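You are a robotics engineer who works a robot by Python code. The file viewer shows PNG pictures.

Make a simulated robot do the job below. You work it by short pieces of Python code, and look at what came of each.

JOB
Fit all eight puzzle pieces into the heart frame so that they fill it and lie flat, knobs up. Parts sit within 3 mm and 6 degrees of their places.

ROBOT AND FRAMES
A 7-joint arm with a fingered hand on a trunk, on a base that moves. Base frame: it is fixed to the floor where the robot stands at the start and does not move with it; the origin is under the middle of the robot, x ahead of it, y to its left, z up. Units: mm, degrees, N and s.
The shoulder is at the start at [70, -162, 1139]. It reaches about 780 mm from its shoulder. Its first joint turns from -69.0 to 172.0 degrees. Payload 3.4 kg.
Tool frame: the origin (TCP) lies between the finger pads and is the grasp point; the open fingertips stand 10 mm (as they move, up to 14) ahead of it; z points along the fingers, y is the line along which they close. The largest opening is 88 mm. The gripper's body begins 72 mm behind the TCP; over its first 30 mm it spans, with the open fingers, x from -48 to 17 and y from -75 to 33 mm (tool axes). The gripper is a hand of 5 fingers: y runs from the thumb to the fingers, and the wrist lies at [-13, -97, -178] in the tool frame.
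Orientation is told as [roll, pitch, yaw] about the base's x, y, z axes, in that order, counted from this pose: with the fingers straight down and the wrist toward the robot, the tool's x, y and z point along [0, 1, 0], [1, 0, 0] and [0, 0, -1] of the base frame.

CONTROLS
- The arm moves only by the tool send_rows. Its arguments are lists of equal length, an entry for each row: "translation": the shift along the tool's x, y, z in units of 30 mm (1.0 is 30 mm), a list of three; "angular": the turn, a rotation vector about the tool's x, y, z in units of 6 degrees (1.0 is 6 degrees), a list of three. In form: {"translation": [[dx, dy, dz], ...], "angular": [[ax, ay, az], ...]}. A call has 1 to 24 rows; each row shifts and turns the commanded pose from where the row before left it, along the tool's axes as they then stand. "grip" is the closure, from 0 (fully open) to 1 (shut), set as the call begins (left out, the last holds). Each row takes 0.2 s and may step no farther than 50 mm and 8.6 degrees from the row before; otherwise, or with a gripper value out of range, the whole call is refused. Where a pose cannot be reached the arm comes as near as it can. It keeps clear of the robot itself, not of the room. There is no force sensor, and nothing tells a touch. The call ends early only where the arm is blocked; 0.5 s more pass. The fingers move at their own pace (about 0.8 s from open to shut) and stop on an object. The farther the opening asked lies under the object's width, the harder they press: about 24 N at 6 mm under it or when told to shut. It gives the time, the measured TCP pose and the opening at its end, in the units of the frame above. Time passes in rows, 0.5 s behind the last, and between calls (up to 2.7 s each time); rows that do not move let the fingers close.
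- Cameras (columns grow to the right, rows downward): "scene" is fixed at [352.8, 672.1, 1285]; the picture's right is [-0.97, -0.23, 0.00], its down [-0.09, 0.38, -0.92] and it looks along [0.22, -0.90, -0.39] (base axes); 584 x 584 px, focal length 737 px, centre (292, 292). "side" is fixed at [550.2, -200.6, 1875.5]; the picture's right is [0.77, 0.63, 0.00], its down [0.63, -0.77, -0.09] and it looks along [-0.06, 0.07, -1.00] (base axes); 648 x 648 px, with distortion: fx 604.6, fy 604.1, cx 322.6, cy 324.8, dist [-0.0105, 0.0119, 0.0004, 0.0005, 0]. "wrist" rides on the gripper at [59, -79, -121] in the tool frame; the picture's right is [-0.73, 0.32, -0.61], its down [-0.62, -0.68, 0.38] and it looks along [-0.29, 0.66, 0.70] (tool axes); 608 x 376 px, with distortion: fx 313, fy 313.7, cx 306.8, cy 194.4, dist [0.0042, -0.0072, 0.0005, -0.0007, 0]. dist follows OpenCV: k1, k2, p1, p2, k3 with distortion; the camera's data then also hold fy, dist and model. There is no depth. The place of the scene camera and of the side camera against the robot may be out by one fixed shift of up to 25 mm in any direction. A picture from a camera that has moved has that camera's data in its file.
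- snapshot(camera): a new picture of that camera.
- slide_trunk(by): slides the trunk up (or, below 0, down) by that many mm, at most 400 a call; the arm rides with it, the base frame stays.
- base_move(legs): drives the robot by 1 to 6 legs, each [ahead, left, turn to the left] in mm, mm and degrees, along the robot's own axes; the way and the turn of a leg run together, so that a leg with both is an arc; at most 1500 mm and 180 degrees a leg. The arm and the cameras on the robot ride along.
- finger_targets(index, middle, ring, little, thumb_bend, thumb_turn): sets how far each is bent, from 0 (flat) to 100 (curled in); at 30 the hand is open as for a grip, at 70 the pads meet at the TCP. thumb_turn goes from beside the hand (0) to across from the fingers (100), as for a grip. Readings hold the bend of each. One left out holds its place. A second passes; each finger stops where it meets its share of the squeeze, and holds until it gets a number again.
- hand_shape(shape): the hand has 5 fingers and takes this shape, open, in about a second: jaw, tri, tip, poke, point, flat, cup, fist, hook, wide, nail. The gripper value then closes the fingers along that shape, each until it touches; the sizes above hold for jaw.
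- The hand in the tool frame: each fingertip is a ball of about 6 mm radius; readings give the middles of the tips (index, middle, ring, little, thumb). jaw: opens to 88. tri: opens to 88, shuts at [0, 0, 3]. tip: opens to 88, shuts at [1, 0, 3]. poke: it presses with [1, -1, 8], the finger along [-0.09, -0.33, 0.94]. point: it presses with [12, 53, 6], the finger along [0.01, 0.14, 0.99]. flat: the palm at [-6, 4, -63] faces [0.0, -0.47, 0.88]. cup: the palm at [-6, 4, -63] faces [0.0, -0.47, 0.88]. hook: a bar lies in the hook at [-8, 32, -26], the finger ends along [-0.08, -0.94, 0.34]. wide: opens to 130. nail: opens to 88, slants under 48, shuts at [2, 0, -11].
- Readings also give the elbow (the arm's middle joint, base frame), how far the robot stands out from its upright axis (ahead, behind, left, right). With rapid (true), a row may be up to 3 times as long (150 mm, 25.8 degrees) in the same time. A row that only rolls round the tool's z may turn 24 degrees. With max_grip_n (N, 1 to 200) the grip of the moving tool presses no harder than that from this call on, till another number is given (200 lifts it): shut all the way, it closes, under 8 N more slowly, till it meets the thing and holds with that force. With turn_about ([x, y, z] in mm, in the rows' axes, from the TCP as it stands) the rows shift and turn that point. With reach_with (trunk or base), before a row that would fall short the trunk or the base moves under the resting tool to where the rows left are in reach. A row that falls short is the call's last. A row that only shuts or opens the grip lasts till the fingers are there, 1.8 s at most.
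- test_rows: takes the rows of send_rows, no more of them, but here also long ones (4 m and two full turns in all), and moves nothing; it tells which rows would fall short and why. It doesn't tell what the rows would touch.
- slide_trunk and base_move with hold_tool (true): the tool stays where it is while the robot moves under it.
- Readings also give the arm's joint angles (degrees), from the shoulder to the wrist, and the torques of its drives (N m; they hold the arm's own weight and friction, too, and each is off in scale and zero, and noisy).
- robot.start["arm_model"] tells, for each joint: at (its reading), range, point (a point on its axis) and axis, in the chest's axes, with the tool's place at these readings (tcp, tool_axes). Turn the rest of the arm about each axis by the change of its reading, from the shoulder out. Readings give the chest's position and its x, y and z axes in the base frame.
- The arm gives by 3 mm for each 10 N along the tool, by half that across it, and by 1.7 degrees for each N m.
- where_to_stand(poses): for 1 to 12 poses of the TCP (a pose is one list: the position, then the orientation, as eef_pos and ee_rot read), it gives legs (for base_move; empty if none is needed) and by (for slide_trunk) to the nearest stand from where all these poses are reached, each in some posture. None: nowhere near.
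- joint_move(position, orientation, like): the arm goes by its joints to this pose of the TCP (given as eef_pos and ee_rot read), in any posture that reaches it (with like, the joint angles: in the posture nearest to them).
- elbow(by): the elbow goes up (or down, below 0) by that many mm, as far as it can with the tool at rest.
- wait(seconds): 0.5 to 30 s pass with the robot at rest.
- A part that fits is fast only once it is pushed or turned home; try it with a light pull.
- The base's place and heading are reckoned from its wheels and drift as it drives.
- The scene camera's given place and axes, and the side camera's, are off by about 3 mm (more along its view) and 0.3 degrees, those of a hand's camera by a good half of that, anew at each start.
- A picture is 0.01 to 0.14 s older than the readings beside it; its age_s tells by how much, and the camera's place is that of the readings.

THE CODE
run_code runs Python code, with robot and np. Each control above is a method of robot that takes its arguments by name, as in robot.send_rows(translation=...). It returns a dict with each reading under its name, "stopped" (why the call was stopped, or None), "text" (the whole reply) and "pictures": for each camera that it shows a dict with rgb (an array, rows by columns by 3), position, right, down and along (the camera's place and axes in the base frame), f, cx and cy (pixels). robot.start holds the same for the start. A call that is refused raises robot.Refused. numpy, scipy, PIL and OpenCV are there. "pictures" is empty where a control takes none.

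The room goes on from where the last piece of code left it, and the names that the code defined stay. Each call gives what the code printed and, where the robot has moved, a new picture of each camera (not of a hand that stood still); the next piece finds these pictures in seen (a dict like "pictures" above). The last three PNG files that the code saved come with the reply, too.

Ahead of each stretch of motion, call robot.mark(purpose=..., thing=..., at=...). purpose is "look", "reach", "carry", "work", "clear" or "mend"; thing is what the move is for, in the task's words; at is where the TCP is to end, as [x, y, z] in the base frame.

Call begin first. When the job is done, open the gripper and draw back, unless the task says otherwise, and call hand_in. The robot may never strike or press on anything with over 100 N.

Request:
begin()

```text
The code runs in /workdir/runs/start0.
time: 0.0
eef_pos: [418.2, 100.7, 1089.0]
ee_rot: [0.1, 0.0, 0.0]
width: 87.5
shape: jaw
bend: [30.0, 30.0, 30.0, 30.0, 30.0, 97.0]
fingertips: [[4.4, 49.0, 1.6], [-9.1, 50.0, 3.2], [-22.6, 49.4, 0.0], [-36.4, 47.3, -15.6], [0.6, -50.1, 1.3]]
joint angles: [127.0, 6.5, -99.7, 109.7, 86.7, -80.8, 103.5]
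joint torques: [8.6, 1.86, 3.5, -2.72, -0.65, -0.14, -0.02]
elbow: [321.3, -171.2, 1322.4]
trunk travel left (down, up): [-625.0, 315.0]
robot x, y, heading: [-2.5, -1.4, 0.1]
stands out: [482.0, 261.0, 261.0, 261.0]
chest position: [1.3, -1.1, 1138.9]
chest axes: [[1.0, 0.0, -0.0007], [0.0, 1.0, 0.0007], [0.0007, -0.0007, 1.0]]
at 0 s; pictures: scene, wrist, side
```

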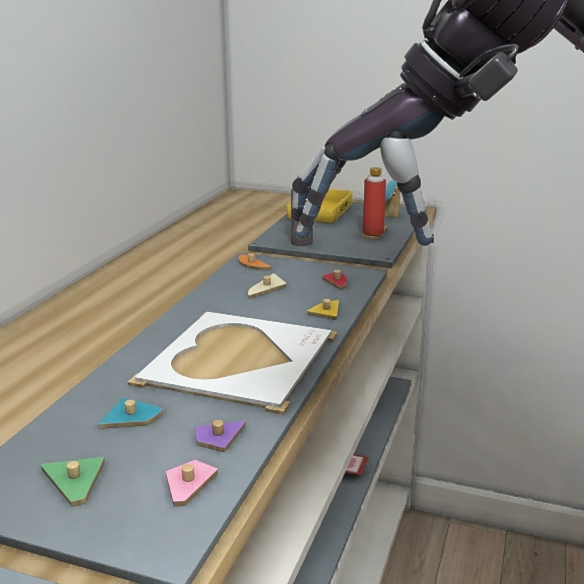

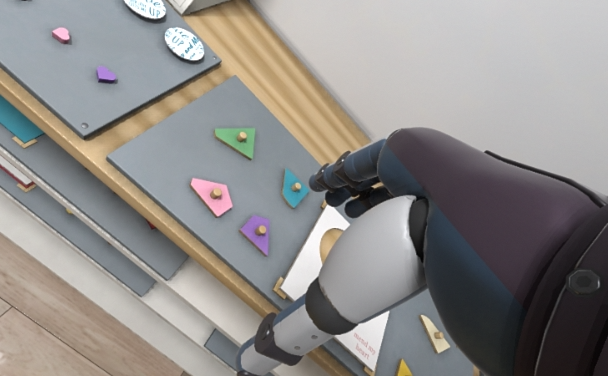

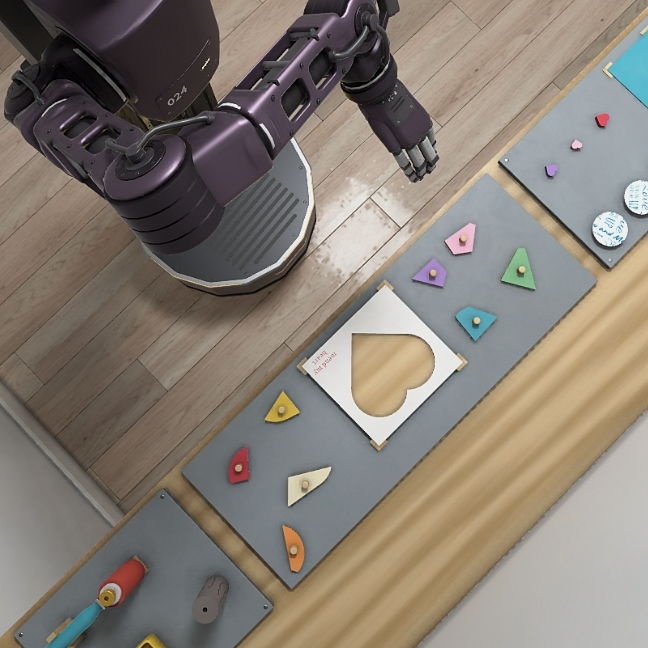

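```python
import cv2, json, os
from PIL import Image
S=robot.start
print(S.keys())
for k,v in S.items():
    if k not in('pictures','text'): print(k,v)
P0=S['pictures']
for c,p in P0.items():
    print(c,{k:(v if k!='rgb' else v.shape) for k,v in p.items()})
    Image.fromarray(p['rgb']).save(f'{c}0.png')
def crop(img,x0,y0,x1,y1,s,name):
    im=cv2.resize(img[y0:y1,x0:x1],None,fx=s,fy=s,interpolation=cv2.INTER_CUBIC)
    Image.fromarray(im).save(name); return im
crop(P0['side']['rgb'],200,190,580,590,3,'a.png');
crop(P0['scene']['rgb'],20,230,380,520,3,'b.png');
print(os.getcwd())
```

```text
dict_keys(['stopped', 'text', 'time', 'eef_pos', 'ee_rot', 'width', 'shape', 'bend', 'fingertips', 'joint angles', 'joint torques', 'elbow', 'trunk travel left (down, up)', 'robot x, y, heading', 'stands out', 'chest position', 'chest axes', 'pictures', 'arm_model'])
stopped None
time 0.0
eef_pos [418.2, 100.7, 1089.0]
ee_rot [0.1, 0.0, 0.0]
width 87.5
shape jaw
bend [30.0, 30.0, 30.0, 30.0, 30.0, 97.0]
fingertips [[4.4, 49.0, 1.6], [-9.1, 50.0, 3.2], [-22.6, 49.4, 0.0], [-36.4, 47.3, -15.6], [0.6, -50.1, 1.3]]
joint angles [127.0, 6.5, -99.7, 109.7, 86.7, -80.8, 103.5]
joint torques [8.6, 1.86, 3.5, -2.72, -0.65, -0.14, -0.02]
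elbow [321.3, -171.2, 1322.4]
trunk travel left (down, up) [-625.0, 315.0]
robot x, y, heading [-2.5, -1.4, 0.1]
stands out [482.0, 261.0, 261.0, 261.0]
chest position [1.3, -1.1, 1138.9]
chest axes [[1.0, 0.0, -0.0007], [0.0, 1.0, 0.0007], [0.0007, -0.0007, 1.0]]
arm_model {'at': [127.03, 6.47, -99.72, 109.74, 86.71, -80.79, 103.52], 'range': [[-66.0, 170.0], [-23.0, 147.0], [-147.0, 147.0], [2.0, 144.0], [-164.0, 164.0], [-81.0, 81.0], [-172.0, 172.0]], 'point': [[69.2, -94.4, 0.1], [69.2, -160.9, 0.2], [142.7, -171.3, 55.7], [319.6, -167.7, 183.3], [335.3, -81.1, 176.4], [319.6, 89.3, 129.0], [352.7, 89.3, 85.1]], 'axis': [[0.0, -1.0, 0.0007], [0.6028, -0.0005, -0.7979], [0.7928, -0.1123, 0.599], [-0.5789, 0.1683, 0.7978], [-0.0886, 0.9597, -0.2668], [0.776, 0.2344, 0.5855], [0.6022, 0.0005, -0.7983]], 'slides': [False, False, False, False, False, False, False], 'tcp': [416.5, 102.0, -48.7], 'tool_axes': [[-0.0008, 1.0, 0.0], [1.0, 0.0008, 0.0005], [0.0005, 0.0, -1.0]]}
scene {'position': array([ 352.8,  672.1, 1285. ]), 'right': array([-0.9723, -0.2339,  0.    ]), 'down': array([-0.0907,  0.3773, -0.9217]), 'along': array([ 0.2156, -0.8961, -0.388 ]), 'f': 737.1, 'cx': 292.0, 'cy': 292.0, 'age_s': 0.061, 'rgb': (584, 584, 3)}
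wrist {'position': array([ 338.4,  160.1, 1210.3]), 'right': array([ 0.325 , -0.7273,  0.6044]), 'down': array([-0.6811, -0.6235, -0.3839]), 'along': array([ 0.6561, -0.2869, -0.698 ]), 'f': 313.0, 'cx': 306.8, 'cy': 194.4, 'fy': 313.7, 'dist': array([ 0.0042, -0.0072,  0.0005, -0.0007,  0.    ]), 'model': 'radial', 'age_s': 0.017, 'rgb': (376, 608, 3)}
side {'position': array([ 550.2, -200.6, 1875.5]), 'right': array([0.7729, 0.6345, 0.    ]), 'down': array([ 0.6321, -0.77  , -0.0871]), 'along': array([-0.0552,  0.0673, -0.9962]), 'f': 604.6, 'cx': 322.6, 'cy': 324.8, 'fy': 604.1, 'dist': array([-0.0105,  0.0119,  0.0004,  0.0005,  0.    ]), 'model': 'radial', 'age_s': 0.055, 'rgb': (648, 648, 3)}
/workdir/runs/start0
at 0 s; pictures: side0.png, a.png, b.png
```

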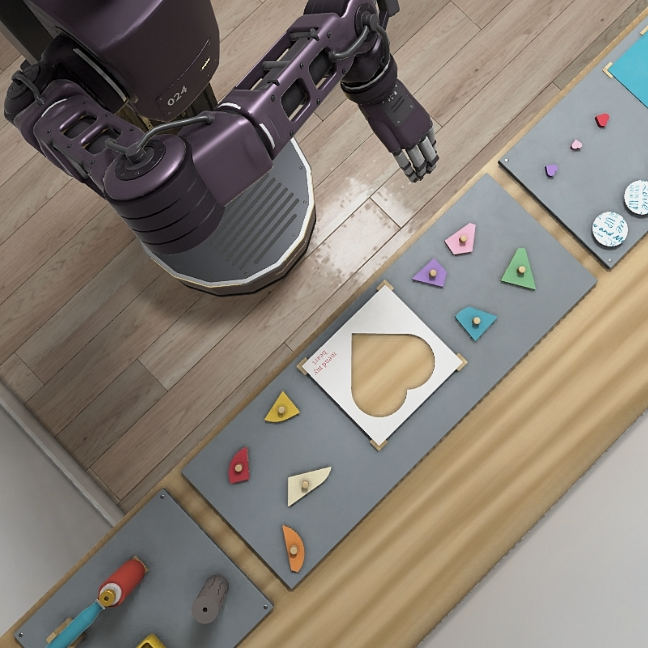

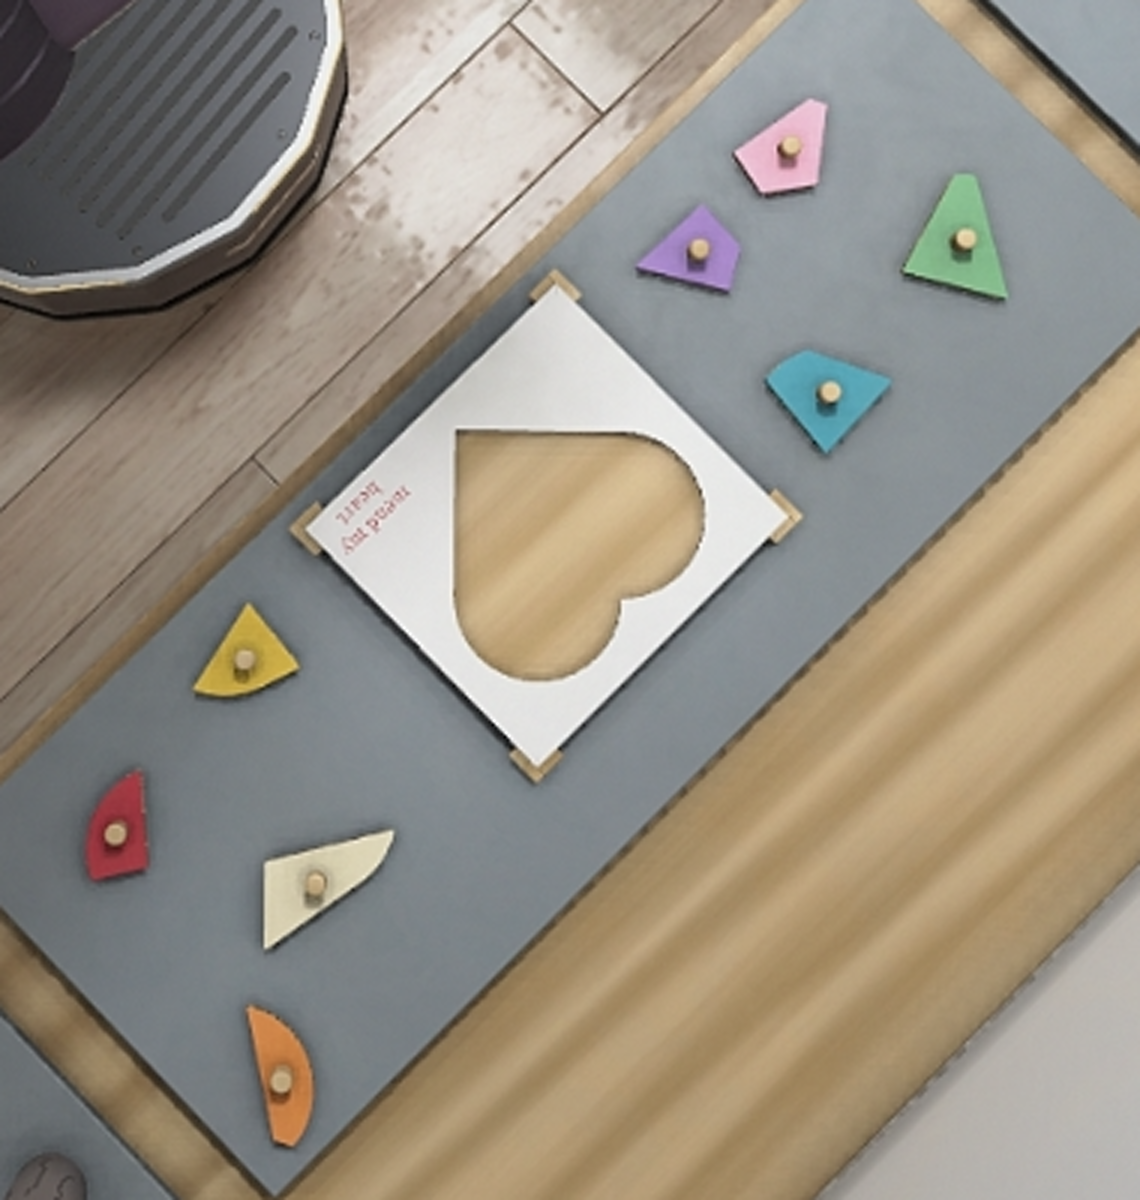

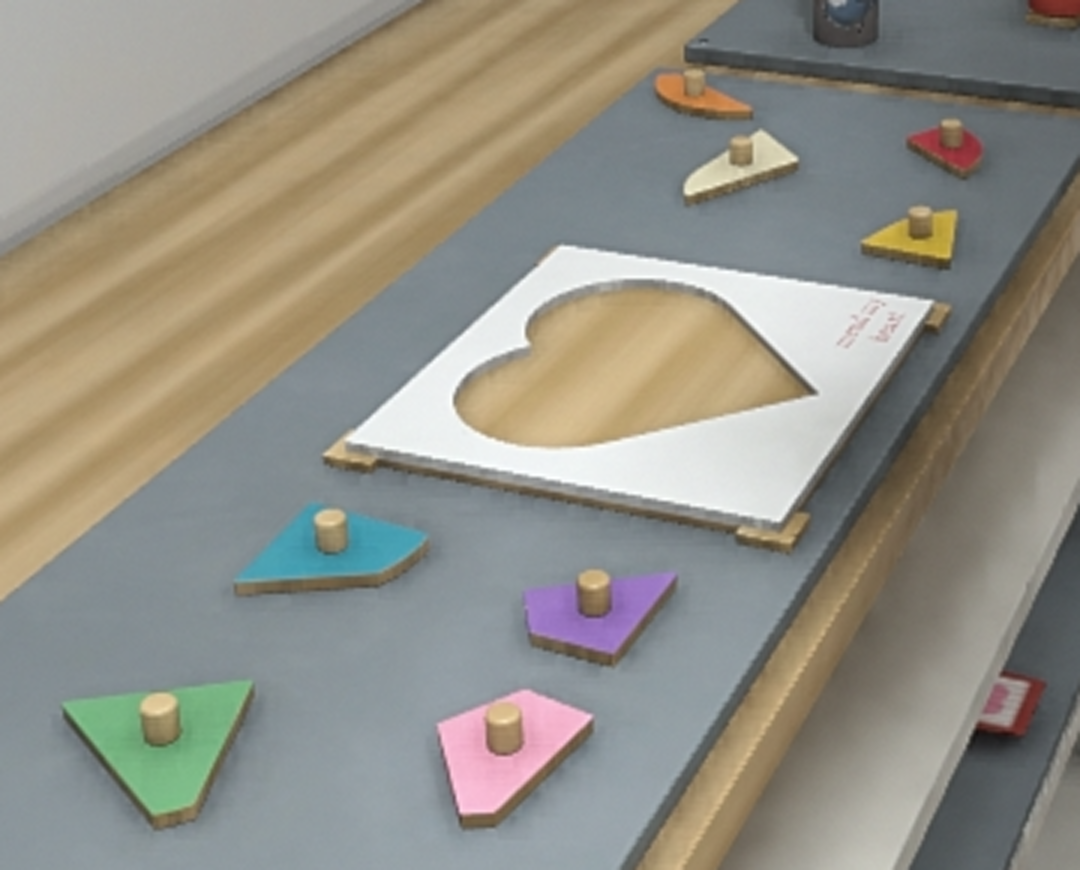

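```python
def snap(cam,n=1):
    ims=[];p=None
    for i in range(n):
        r=robot.snapshot(camera=cam); p=dict(r['pictures'][cam]); ims.append(p['rgb'].astype(np.float32))
    p['avg']=np.mean(ims,0); p['rgb']=np.clip(p['avg']+.5,0,255).astype(np.uint8); p['std']=np.std(ims,0).mean()
    p['r']={k:v for k,v in r.items() if k not in('pictures','text')}
    return p
A={c:snap(c,8) for c in('side','scene','wrist')}
for c in A: print(c,A[c]['std'],A[c]['position'],A[c]['r'])
crop(A['side']['rgb'],400,210,550,350,7,'a.png');
crop(A['side']['rgb'],215,380,345,585,6,'b.png');
crop(A['wrist']['rgb'],160,100,460,376,4,'c.png');
```

```text
side 0.6905429 [ 550.2 -200.6 1875.5] {'stopped': None, 'taken': ''}
scene 0.691305 [ 352.8  672.1 1285. ] {'stopped': None, 'taken': ''}
wrist 5.1581607 [ 338.4  160.1 1210.3] {'stopped': None, 'taken': ''}
at 0 s; pictures: a.png, b.png, c.png
```

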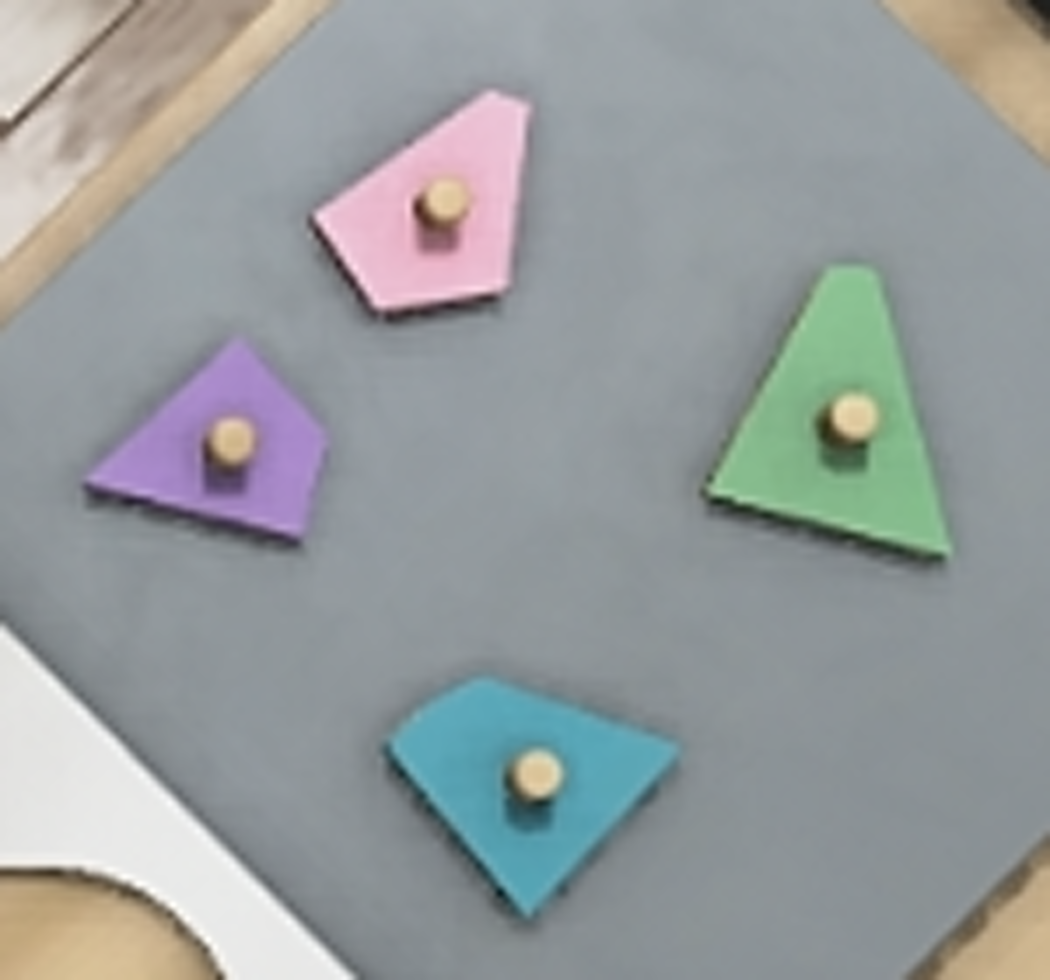

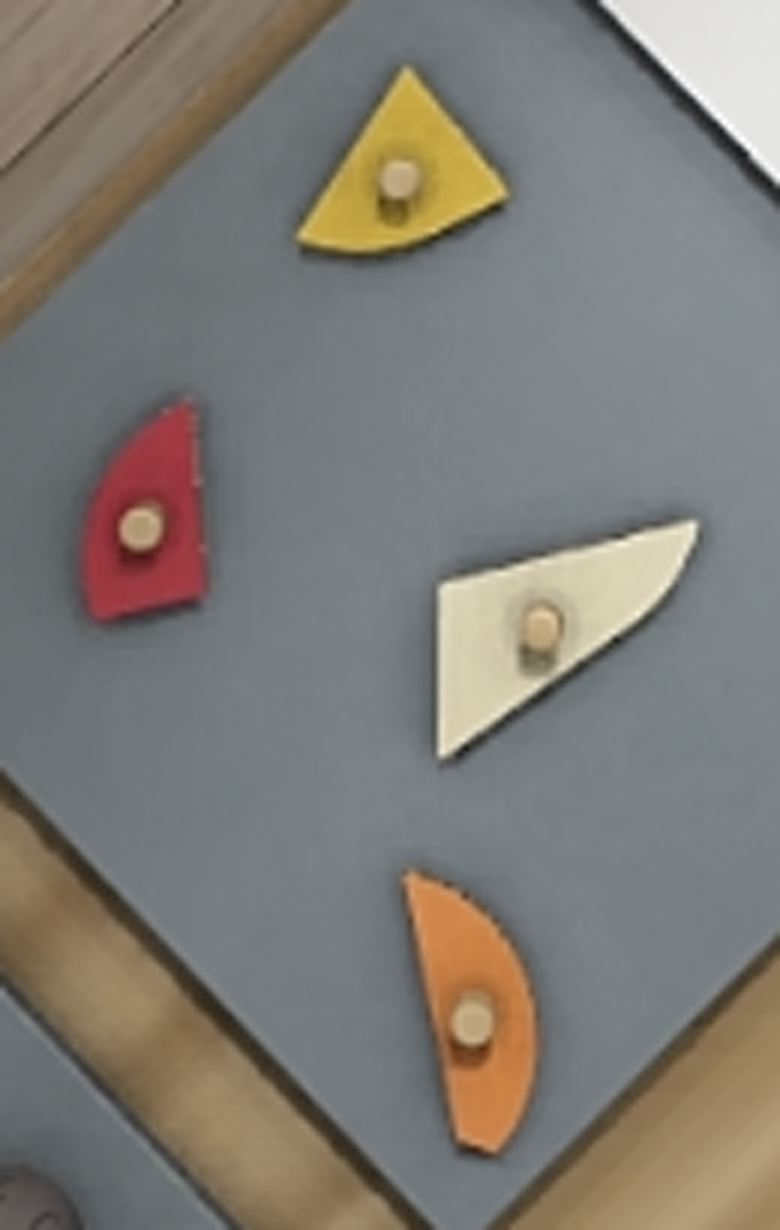

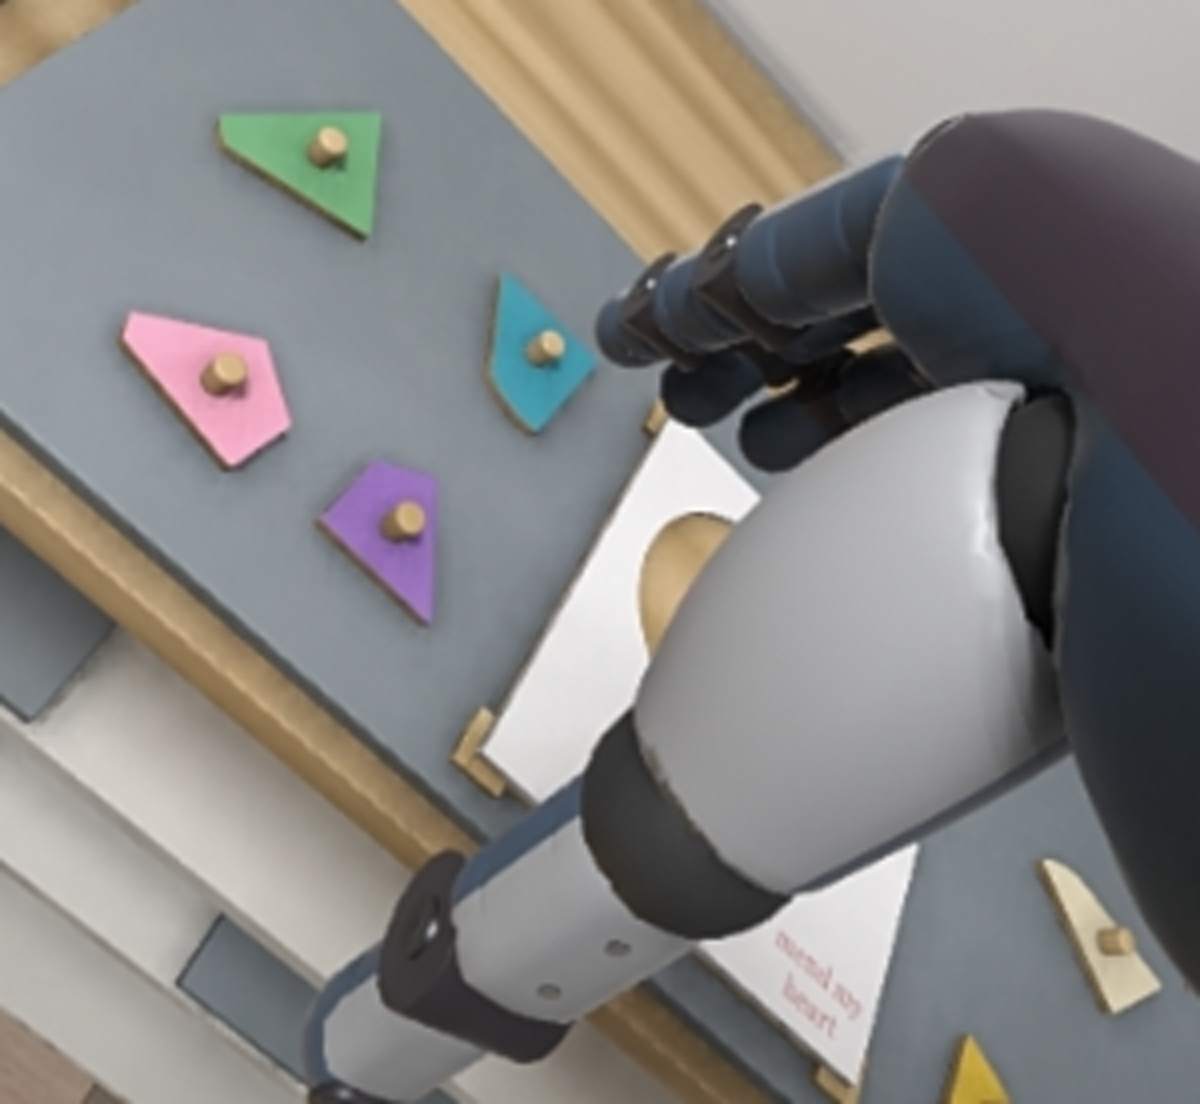

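```python
from scipy.spatial.transform import Rotation as Rot
from scipy.optimize import least_squares
from scipy import ndimage as ndi
def camR(p):
    M=np.array([p['right'],p['down'],p['along']],float); U,_,Vt=np.linalg.svd(M); return U@Vt
def proj(p,X):
    X=np.asarray(X,float); c=(X-p['position'])@camR(p).T
    x=c[...,0]/c[...,2]; y=c[...,1]/c[...,2]
    if 'dist' in p:
        k1,k2,p1,p2,k3=p['dist']; r2=x*x+y*y; f=1+k1*r2+k2*r2*r2+k3*r2**3
        x,y=x*f+2*p1*x*y+p2*(r2+2*x*x), y*f+p1*(r2+2*y*y)+2*p2*x*y
    return np.stack([p['f']*x+p['cx'],p.get('fy',p['f'])*y+p['cy']],-1)
def ray(p,uv):
    uv=np.asarray(uv,float); xd=(uv[...,0]-p['cx'])/p['f']; yd=(uv[...,1]-p['cy'])/p.get('fy',p['f'])
    x,y=xd.copy(),yd.copy()
    if 'dist' in p:
        k1,k2,p1,p2,k3=p['dist']
        for i in range(8):
            r2=x*x+y*y; f=1+k1*r2+k2*r2*r2+k3*r2**3
            x,y=(xd-2*p1*x*y-p2*(r2+2*x*x))/f,(yd-p1*(r2+2*y*y)-2*p2*x*y)/f
    d=np.stack([x,y,np.ones_like(x)],-1)@camR(p); return d/np.linalg.norm(d,axis=-1,keepdims=True)
def onz(p,uv,z):
    d=ray(p,uv); t=(z-p['position'][2])/d[...,2]; return p['position']+d*t[...,None]
def tri(obs):
    M=np.zeros((3,3));b=np.zeros(3)
    for p,uv in obs:
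        d=ray(p,uv);Q=np.eye(3)-np.outer(d,d);M+=Q;b+=Q@p['position']
    X=np.linalg.solve(M,b); return X,[np.round(proj(p,X)-uv,2) for p,uv in obs]
ks={'pink':(400+444/7,210+201/7),'purple':(400+232/7,210+440/7),'green':(400+855/7,210+416/7),'teal':(400+538/7,210+773/7),
'yellow':(215+399/6,380+178/6),'red':(215+141/6,380+528/6),'cream':(215+541/6,380+629/6),'orange':(215+471/6,380+1022/6)}
kc={'pink':(504,712),'purple':(594,578),'green':(160,703),'teal':(331,516),'yellow':(921,212),'red':(951,124),'cream':(741,141),'orange':(694,74)}
kc={k:(20+v[0]/3,230+v[1]/3) for k,v in kc.items()}
kw={'pink':(228,370),'purple':(408,518),'green':(331,143),'teal':(550,345),'cream':(1121,942)}
kw={k:(160+v[0]/4,100+v[1]/4) for k,v in kw.items()}
for k in ks:
    X,e=tri([(A['side'],ks[k]),(A['scene'],kc[k])]); print(k,X.round(1),e, (proj(A['wrist'],X)-kw[k]).round(1) if k in kw else '')
crop(A['scene']['rgb'],30,385,260,515,5,'a.png');
crop(A['scene']['rgb'],115,240,360,420,5,'b.png');
crop(A['side']['rgb'],290,275,475,460,6,'c.png');
```

```text
pink [584.7 133.7 862.1] [array([-0.73, -0.25]), array([-1.38, -0.09])] [  5.3 -11.5]
purple [581.6  54.8 862.4] [array([-0.63, -0.24]), array([-1.09, -0.06])] [  5.3 -10.8]
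green [693.7 154.7 862.1] [array([-1.39, -0.31]), array([-2.5, -0.3])] [  4.3 -10.3]
teal [688.6  37.8 862.2] [array([-0.92, -0.27]), array([-1.45, -0.17])] [ 4.6 -9.5]
yellow [ 531.2 -285.   862.1] [array([0.04, 0.02]), array([ 0.06, -0.  ])] 
red [ 537.8 -403.5  862.1] [array([0.24, 0.13]), array([ 0.29, -0.01])] 
cream [ 639.8 -354.8  861.7] [array([0.05, 0.02]), array([0.06, 0.  ])] [ 5.7 -8. ]
orange [ 692.3 -448.   861.3] [array([0.24, 0.12]), array([0.26, 0.01])]
at 0 s; pictures: a.png, b.png, c.png
```

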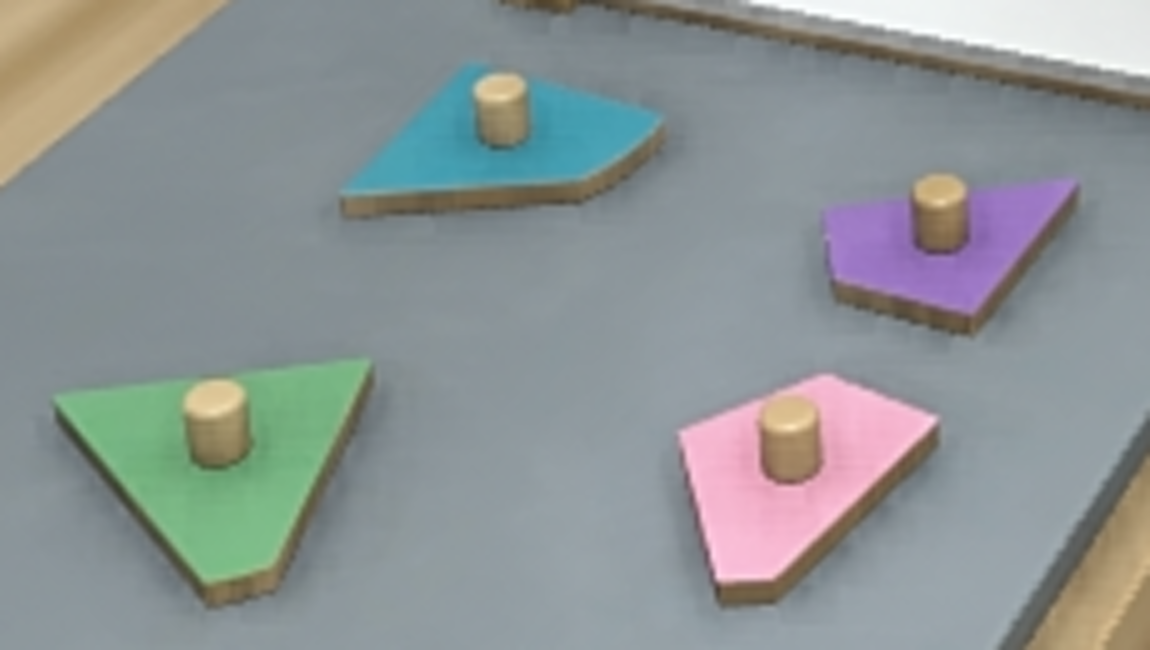

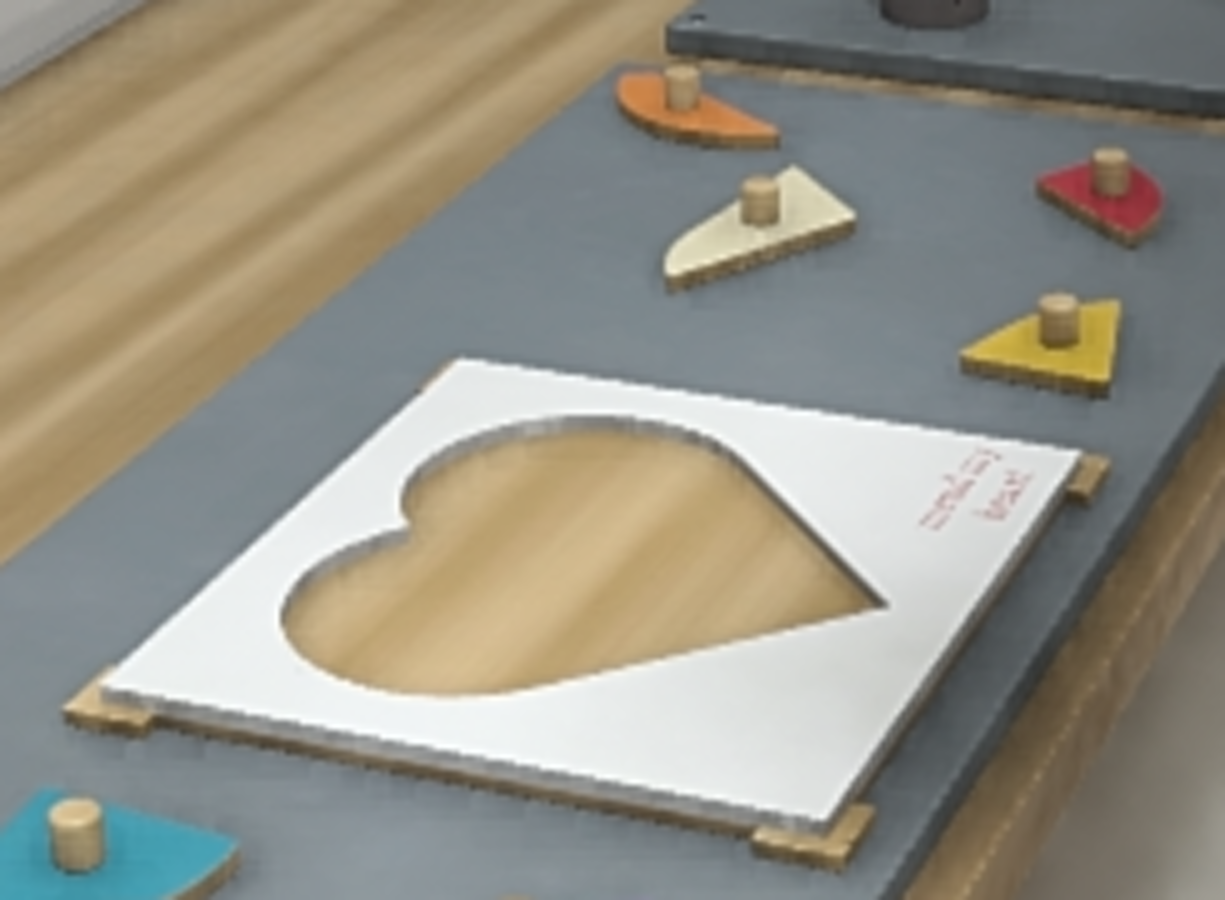

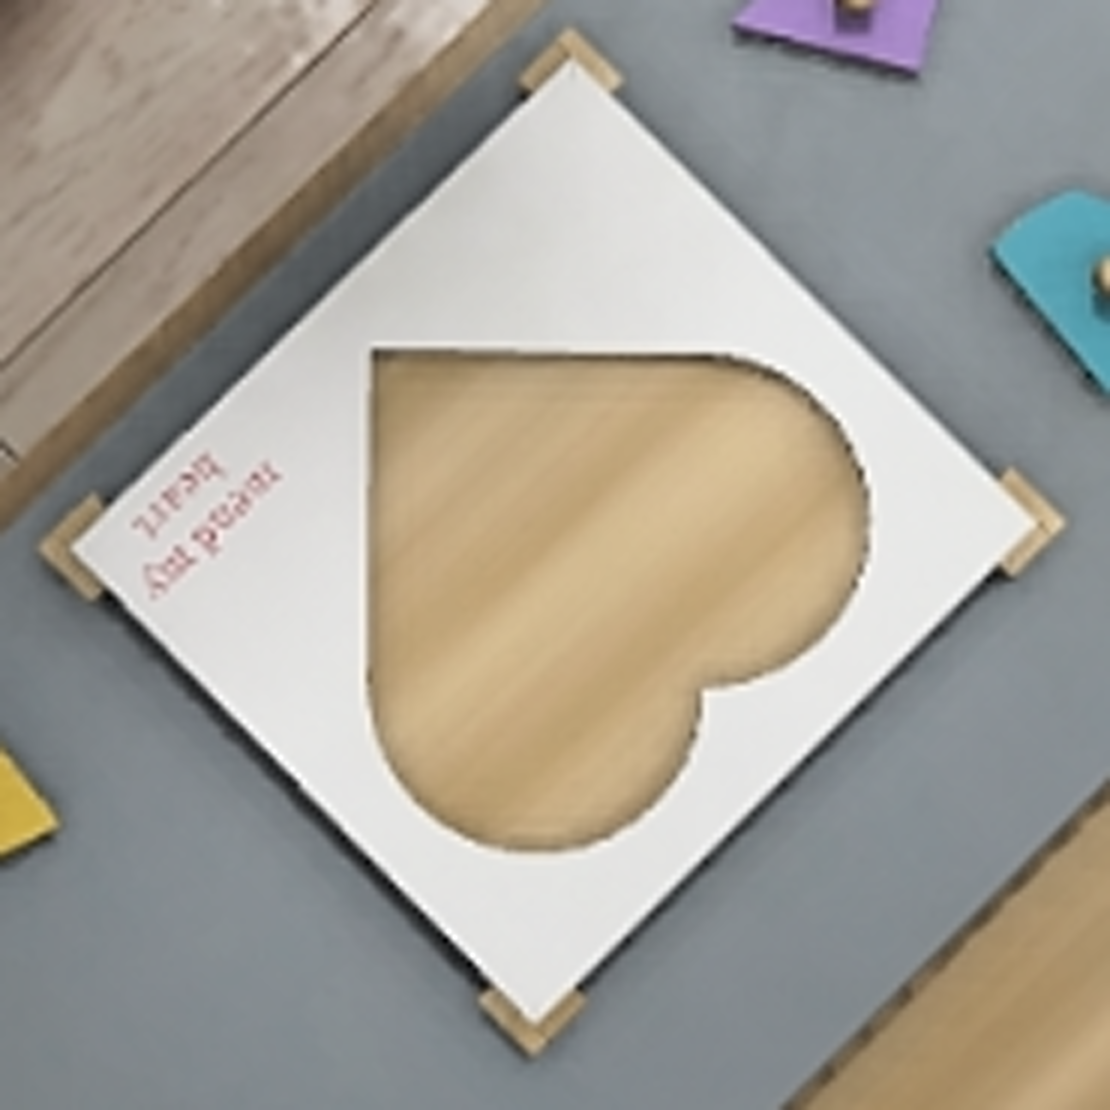

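```python
def sA(v): return (400+v[0]/7,210+v[1]/7)
def sB(v): return (215+v[0]/6,380+v[1]/6)
def sC(v): return (290+v[0]/6,275+v[1]/6)
def cA(v): return (30+v[0]/5,385+v[1]/5)
def cB(v): return (115+v[0]/5,240+v[1]/5)
def wA(v): return (160+v[0]/4,100+v[1]/4)
pts=[]
def add(level,s=None,c=None,w=None): pts.append((level,s,c,w))
kc={'pink':cA((790,411)),'purple':cA((940,187)),'green':cA((217,396)),'teal':cA((501,87)),'yellow':cB((1059,302)),'red':cB((1111,157)),'cream':cB((760,184)),'orange':cB((682,72))}
for k in ks: add('knob',ks[k],kc[k],kw.get(k))
for s,c,w in [((493,89),(775,579),(122,339)),((312,215),(939,416),(232,464)),((377,311),(828,373),(291,424)),((508,288),(679,433),(266,339)),((532,104),(719,582),(131,311)),
 ((238,336),(973,314),(319,520)),((85,482),(1079,179),(431,622)),((302,537),(823,212),(437,477)),((328,438),(835,280),(377,460)),
 ((707,491),(372,358),(369,235)),((950,554),(54,398),(381,112)),((875,267),(206,584),(221,114)),((829,265),(276,567),(219,142)),
 ((682,747),(340,194),(503,272)),((528,917),(469,62),(599,368)),((387,745),(665,118),(537,431))]:
    add('top',sA(s),cA(c),wA(w))
add('top',sB((407,63)),cB((1110,381)),wA((969,1036)))
add('top',sB((511,194)),cB((961,356)))
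add('top',sB((297,238)),cB((1121,300)))
add('top',sB((699,519)),cB((666,276)),wA((1042,858)))
add('top',sB((439,583)),cB((857,214)),wA((1111,1013)))
add('top',sB((439,760)),cB((794,166)),wA((1161,988)))
add('top',sB((404,871)),cB((780,132)))
add('frame',sC((574,58)),cB((825,822)),wA((482,751)))
add('frame',sC((1038,522)),cB((100,687)))
add('frame',sC((535,1022)),cB((457,358)))
add('frame',sC((70,546)),cB((1080,452)),wA((855,1086)))
add('frame',sC((371,348)),cB((889,606)))
add('frame',sC((702,689)),cB((409,525)))
def adj(p,d):
    q=dict(p); R=Rot.from_rotvec(np.radians(d[3:6])).as_matrix()
    q['position']=p['position']+d[:3]
    for k in('right','down','along'): q[k]=R@p[k]
    return q
lev={'knob':0,'top':1,'frame':2}
def unpack(x):
    sh=x[:3]; 
    cs=adj(A['side'],np.r_[x[3:6]+sh,x[6:9]]); cc=adj(A['scene'],np.r_[x[9:12]+sh,x[12:15]]); cw=adj(A['wrist'],x[15:21])
    return cs,cc,cw,x[21:24],x[24:].reshape(-1,2)
def res(x):
    cs,cc,cw,z,xy=unpack(x); r=[]
    for (l,s,c,w),q in zip(pts,xy):
        X=np.r_[q,z[lev[l]]]
        for cam,uv in((cs,s),(cc,c),(cw,w)):
            if uv is not None: r+=list((proj(cam,X)-uv)/0.3)
    r+=list(x[:3]/14)+list(x[3:6]/2)+list(x[6:9]/.2)+list(x[9:12]/2)+list(x[12:15]/.2)+list(x[15:18]/1.5)+list(x[18:21]/.2)
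    return np.array(r)
x0=np.r_[np.zeros(21),862,850,853,np.array([onz(A['side'],p[1],855)[:2] for p in pts]).ravel()]
sol=least_squares(res,x0); x=sol.x
cov=np.linalg.inv(sol.jac.T@sol.jac); sd=np.sqrt(np.diag(cov))
print(np.sqrt(np.mean(sol.fun**2)))
np.set_printoptions(suppress=True,linewidth=160,precision=2)
print(x[:24].reshape(-1,3)); print(sd[:24].reshape(-1,3))
cs,cc,cw,Z,xy=unpack(x); print(xy[:8],xy[-6:],sd[24:28])
```

```text
4.727909643833883
[[ -5.41  -7.57 -14.78]
 [  0.83  -1.07  -1.71]
 [  0.11   0.12   0.33]
 [ -0.94   0.92   1.41]
 [  0.01  -0.25  -0.08]
 [  0.06   0.09   0.17]
 [  0.11  -0.27  -0.35]
 [850.02 838.41 840.41]]
[[2.51 2.49 2.61]
 [1.81 1.91 1.8 ]
 [0.13 0.13 0.11]
 [1.8  1.91 1.79]
 [0.04 0.07 0.11]
 [1.49 1.49 1.49]
 [0.07 0.12 0.11]
 [2.07 2.09 2.08]]
[[ 577.26  127.52]
 [ 574.26   48.24]
 [ 685.95  147.86]
 [ 681.09   31.31]
 [ 525.3  -291.36]
 [ 531.69 -409.21]
 [ 631.58 -360.68]
 [ 685.69 -452.59]] [[ 524.32  -17.1 ]
 [ 707.9   -36.54]
 [ 687.95 -233.79]
 [ 502.63 -215.2 ]
 [ 534.18 -117.93]
 [ 665.41 -132.79]] [1.88 1.68 1.89 1.7 ]
at 0 s; pictures: none, as the robot has not moved
```

```python
for i,((l,s,c,w),q) in enumerate(zip(pts,xy)):
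    X=np.r_[q,Z[lev[l]]]
    print(i,l,[ (proj(cam,X)-uv).round(1) for cam,uv in((cs,s),(cc,c),(cw,w)) if uv is not None])
```

```text
0 knob [array([ 0.4, -0.4]), array([0.5, 0.5]), array([ 1. , -0.3])]
1 knob [array([ 0.1, -0.2]), array([0.6, 0.6]), array([ 1. , -0.6])]
2 knob [array([-0.5,  0.2]), array([-0.3,  0.4]), array([0.1, 0.3])]
3 knob [array([-0.2,  0. ]), array([0.2, 0.1]), array([ 0.2, -0.6])]
4 knob [array([0.2, 0.1]), array([0.2, 0. ])]
5 knob [array([ 0. , -0.1]), array([-0. , -0.2])]
6 knob [array([-1. , -0.4]), array([1.2, 0.2]), array([ 1.2, -2.7])]
7 knob [array([-0. ,  0.1]), array([0. , 0.4])]
8 top [array([-0.1, -0.2]), array([0.1, 0.1]), array([ 0.4, -0.2])]
9 top [array([ 0.5, -0. ]), array([0.2, 0.4]), array([0.4, 0.2])]
10 top [array([ 0. , -0.3]), array([-0.1,  0.1]), array([0.2, 0.2])]
11 top [array([-0.1,  0. ]), array([-0.2, -0.1]), array([-0.2,  0.2])]
12 top [array([-0.1, -0.2]), array([-0.2,  0.2]), array([0.2, 0.4])]
13 top [array([ 0.3, -0.5]), array([ 0.6, -0.1]), array([ 0.7, -0.8])]
14 top [array([-0.1, -0.3]), array([ 0.5, -0.2]), array([ 0.4, -0.8])]
15 top [array([ 0.2, -0.4]), array([ 0.3, -0.7]), array([-0. , -0.5])]
16 top [array([-0. , -0.5]), array([ 0. , -0.8]), array([-0.2, -0.3])]
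17 top [array([-0.1,  0.1]), array([-0.3,  0.1]), array([-0.2,  0.5])]
18 top [array([-0.1,  0.2]), array([-0.5, -0.3]), array([-0.9,  0.9])]
19 top [array([0.2, 0.2]), array([-0.4,  0. ]), array([-0.5,  1.1])]
20 top [array([-0.4, -0.3]), array([-0.6,  0.4]), array([0.2, 1. ])]
21 top [array([-0.2,  0.1]), array([ 0. , -0.3]), array([-0.3, -0.4])]
22 top [array([-0.7,  0.3]), array([ 0.6, -0.5]), array([-0.4, -1.9])]
23 top [array([-0.2, -0.1]), array([ 0.1, -0.7]), array([-0.4, -0.5])]
24 top [array([6.1, 3.8]), array([-8.4, -0.4]), array([-6.3, 14.5])]
25 top [array([-0. , -0.3]), array([-0.2, -0.6])]
26 top [array([-0.2, -0.1]), array([-0.2, -0. ])]
27 top [array([-0.7, -0. ]), array([ 1.1, -0.2]), array([ 0.2, -2.1])]
28 top [array([-1. , -0.3]), array([1.2, 0.3]), array([ 0.8, -2.4])]
29 top [array([-1.4, -0.3]), array([ 1.1, -0.1]), array([ 0.4, -2.8])]
30 top [array([0., 0.]), array([0.1, 0. ])]
31 frame [array([-0.3, -0.4]), array([ 0.8, -0. ]), array([ 0.7, -1.2])]
32 frame [array([-0.4, -0. ]), array([-0.2,  0.1])]
33 frame [array([0.1, 0.3]), array([0.2, 0.6])]
34 frame [array([-0.8, -0.3]), array([1.7, 0.1]), array([ 0.8, -2.3])]
35 frame [array([0.3, 0.3]), array([0.3, 0.2])]
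36 frame [array([0. , 0.2]), array([0.1, 0.3])]
at 0 s; pictures: none, as the robot has not moved
```

```python
pts[24]=('top',pts[24][1],pts[24][2],None); pts[25]=('top',pts[25][1],pts[25][2],wA((969,1036)))
sol=least_squares(res,x0); x=sol.x
cov=np.linalg.inv(sol.jac.T@sol.jac); sd=np.sqrt(np.diag(cov))
print(np.sqrt(np.mean(sol.fun**2)))
print(x[:24].reshape(-1,3)); print(sd[:24].reshape(-1,3))
cs,cc,cw,Z,xy=unpack(x); print(xy[:8],xy[-6:],sd[24:28])
XBA=x.copy()
def ortho(p,z,xr,yr,s,key='avg'):
    # image: up = +x, left = +y
    xs=xr[1]-(np.arange(int((xr[1]-xr[0])*s))+.5)/s; ys=yr[1]-(np.arange(int((yr[1]-yr[0])*s))+.5)/s
    Y,X=np.meshgrid(ys,xs); uv=proj(p,np.stack([X,Y,np.full_like(X,z)],-1))-.5
    im=p[key] if key in p else p['rgb']
    return np.clip(cv2.remap(im.astype(np.float32),uv[...,0].astype(np.float32),uv[...,1].astype(np.float32),cv2.INTER_CUBIC),0,255).astype(np.uint8)
def save(im,n): Image.fromarray(im).save(n)
save(ortho(cs,Z[1],(470,760),(-520,210),2),'a.png')
save(ortho(cc,Z[1],(470,760),(-520,210),2),'b.png')
```

```text
0.8317218097689533
[[ -8.77  -2.72  -7.39]
 [  0.12  -0.8   -1.17]
 [ -0.27   0.1    0.15]
 [ -0.3    0.75   1.02]
 [  0.12  -0.11  -0.2 ]
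 [  0.1    0.03   0.08]
 [ -0.32  -0.08   0.03]
 [851.21 839.17 841.98]]
[[2.51 2.5  2.63]
 [1.81 1.91 1.8 ]
 [0.13 0.13 0.11]
 [1.8  1.91 1.79]
 [0.04 0.07 0.11]
 [1.49 1.49 1.49]
 [0.07 0.13 0.11]
 [2.08 2.1  2.09]]
[[ 574.91  126.91]
 [ 571.89   47.5 ]
 [ 684.12  147.66]
 [ 679.08   30.77]
 [ 521.19 -293.73]
 [ 527.33 -412.5 ]
 [ 629.78 -362.95]
 [ 682.48 -456.67]] [[ 521.78  -17.94]
 [ 705.71  -37.56]
 [ 685.12 -235.96]
 [ 500.44 -216.54]
 [ 530.56 -119.15]
 [ 662.67 -134.29]] [1.88 1.67 1.89 1.7 ]
at 0 s; pictures: a.png, b.png
```

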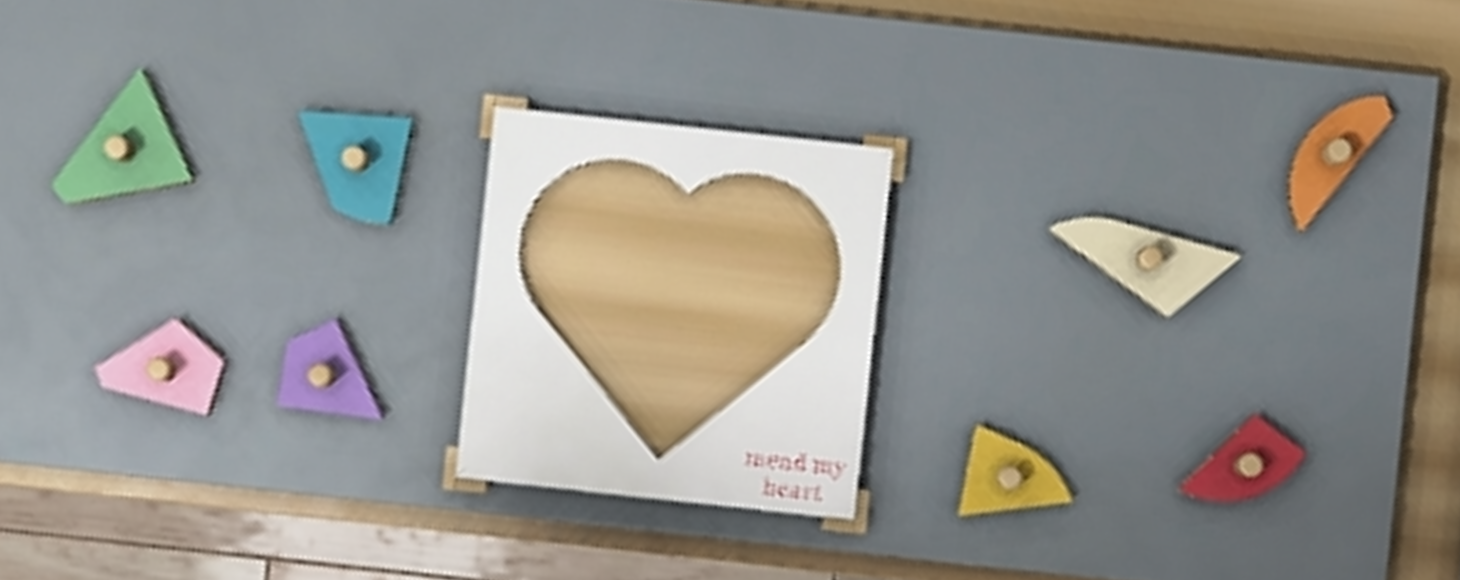

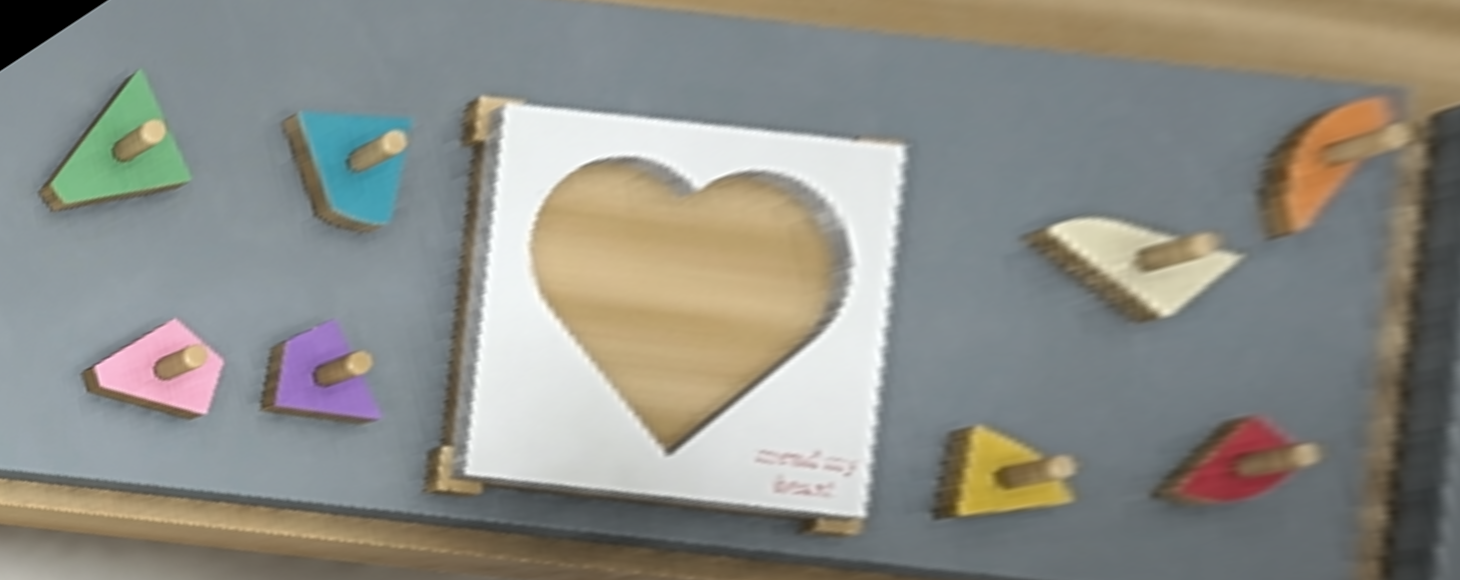

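```python
names=list(ks.keys()); K0={k:xy[i].copy() for i,k in enumerate(names)}
ZK,ZT,ZF=Z
def patch(p,z,c,h=55,s=6): return ortho(p,z,(c[0]-h,c[0]+h),(c[1]-h,c[1]+h),s)
def px2w(uv,c,h=55,s=6): uv=np.asarray(uv,float); return np.stack([c[0]+h-uv[...,1]/s,c[1]+h-uv[...,0]/s],-1)
def w2px(P,c,h=55,s=6): P=np.asarray(P,float); return np.stack([(c[1]+h-P[...,1])*s,(c[0]+h-P[...,0])*s],-1)
CT={};tiles=[]
for k in names:
    im=patch(cs,ZT,K0[k]); lab=cv2.cvtColor(im,cv2.COLOR_RGB2LAB).astype(float)
    yy,xx=np.mgrid[:660,:660]; r=np.hypot(yy-330,xx-330)/6
    bg=np.median(lab[r>50],0); ring=lab[(r>10)&(r<13)]; fg=np.median(ring,0)
    w=np.array([.6,1,1]); d=(fg-bg)*w
    a=((lab-bg)*w)@d/(d@d); a[r<7.5]=1
    m=(a>.5).astype(np.uint8); m=ndi.binary_fill_holes(m); L,n=ndi.label(m); m=(L==L[330,330]).astype(np.uint8)
    c=max(cv2.findContours(m,cv2.RETR_EXTERNAL,cv2.CHAIN_APPROX_NONE)[0],key=len)
    CT[k]=px2w(c[:,0]+.5,K0[k]); M=cv2.moments(m)
    print(k,m.sum()/36,px2w([M['m10']/M['m00']+.5,M['m01']/M['m00']+.5],K0[k])-K0[k])
    v=im.copy(); cv2.drawContours(v,[c],0,(0,0,0),1); tiles.append(v[60:600,60:600])
save(np.vstack([np.hstack(tiles[:2]),np.hstack(tiles[2:4])]),'a.png');save(np.vstack([np.hstack(tiles[4:6]),np.hstack(tiles[6:])]),'b.png')
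HC=np.array([605.,-128.]); im=patch(cs,ZF,HC,95,6); b=im[...,2].astype(float)
m=(b<165); L,n=ndi.label(m); m=ndi.binary_fill_holes(L==L[570,570]).astype(np.uint8)
c=max(cv2.findContours(m,cv2.RETR_EXTERNAL,cv2.CHAIN_APPROX_NONE)[0],key=len); HCT=px2w(c[:,0]+.5,HC,95,6); print(m.sum()/36)
v=im.copy(); cv2.drawContours(v,[c],0,(255,0,0),1); save(v,'c.png')
```

```text
pink 1774.6944444444443 [0.3  0.35]
purple 1764.7222222222222 [ 0.41 -0.78]
green 2409.972222222222 [0.52 0.33]
teal 2303.9444444444443 [ 0.7  -0.27]
yellow 1582.6944444444443 [ 0.31 -0.25]
red 1576.0833333333333 [ 0.56 -1.01]
cream 2232.9444444444443 [ 0.35 -0.53]
orange 1643.6666666666667 [ 0.83 -0.05]
15866.25
at 0 s; pictures: a.png, b.png, c.png
```

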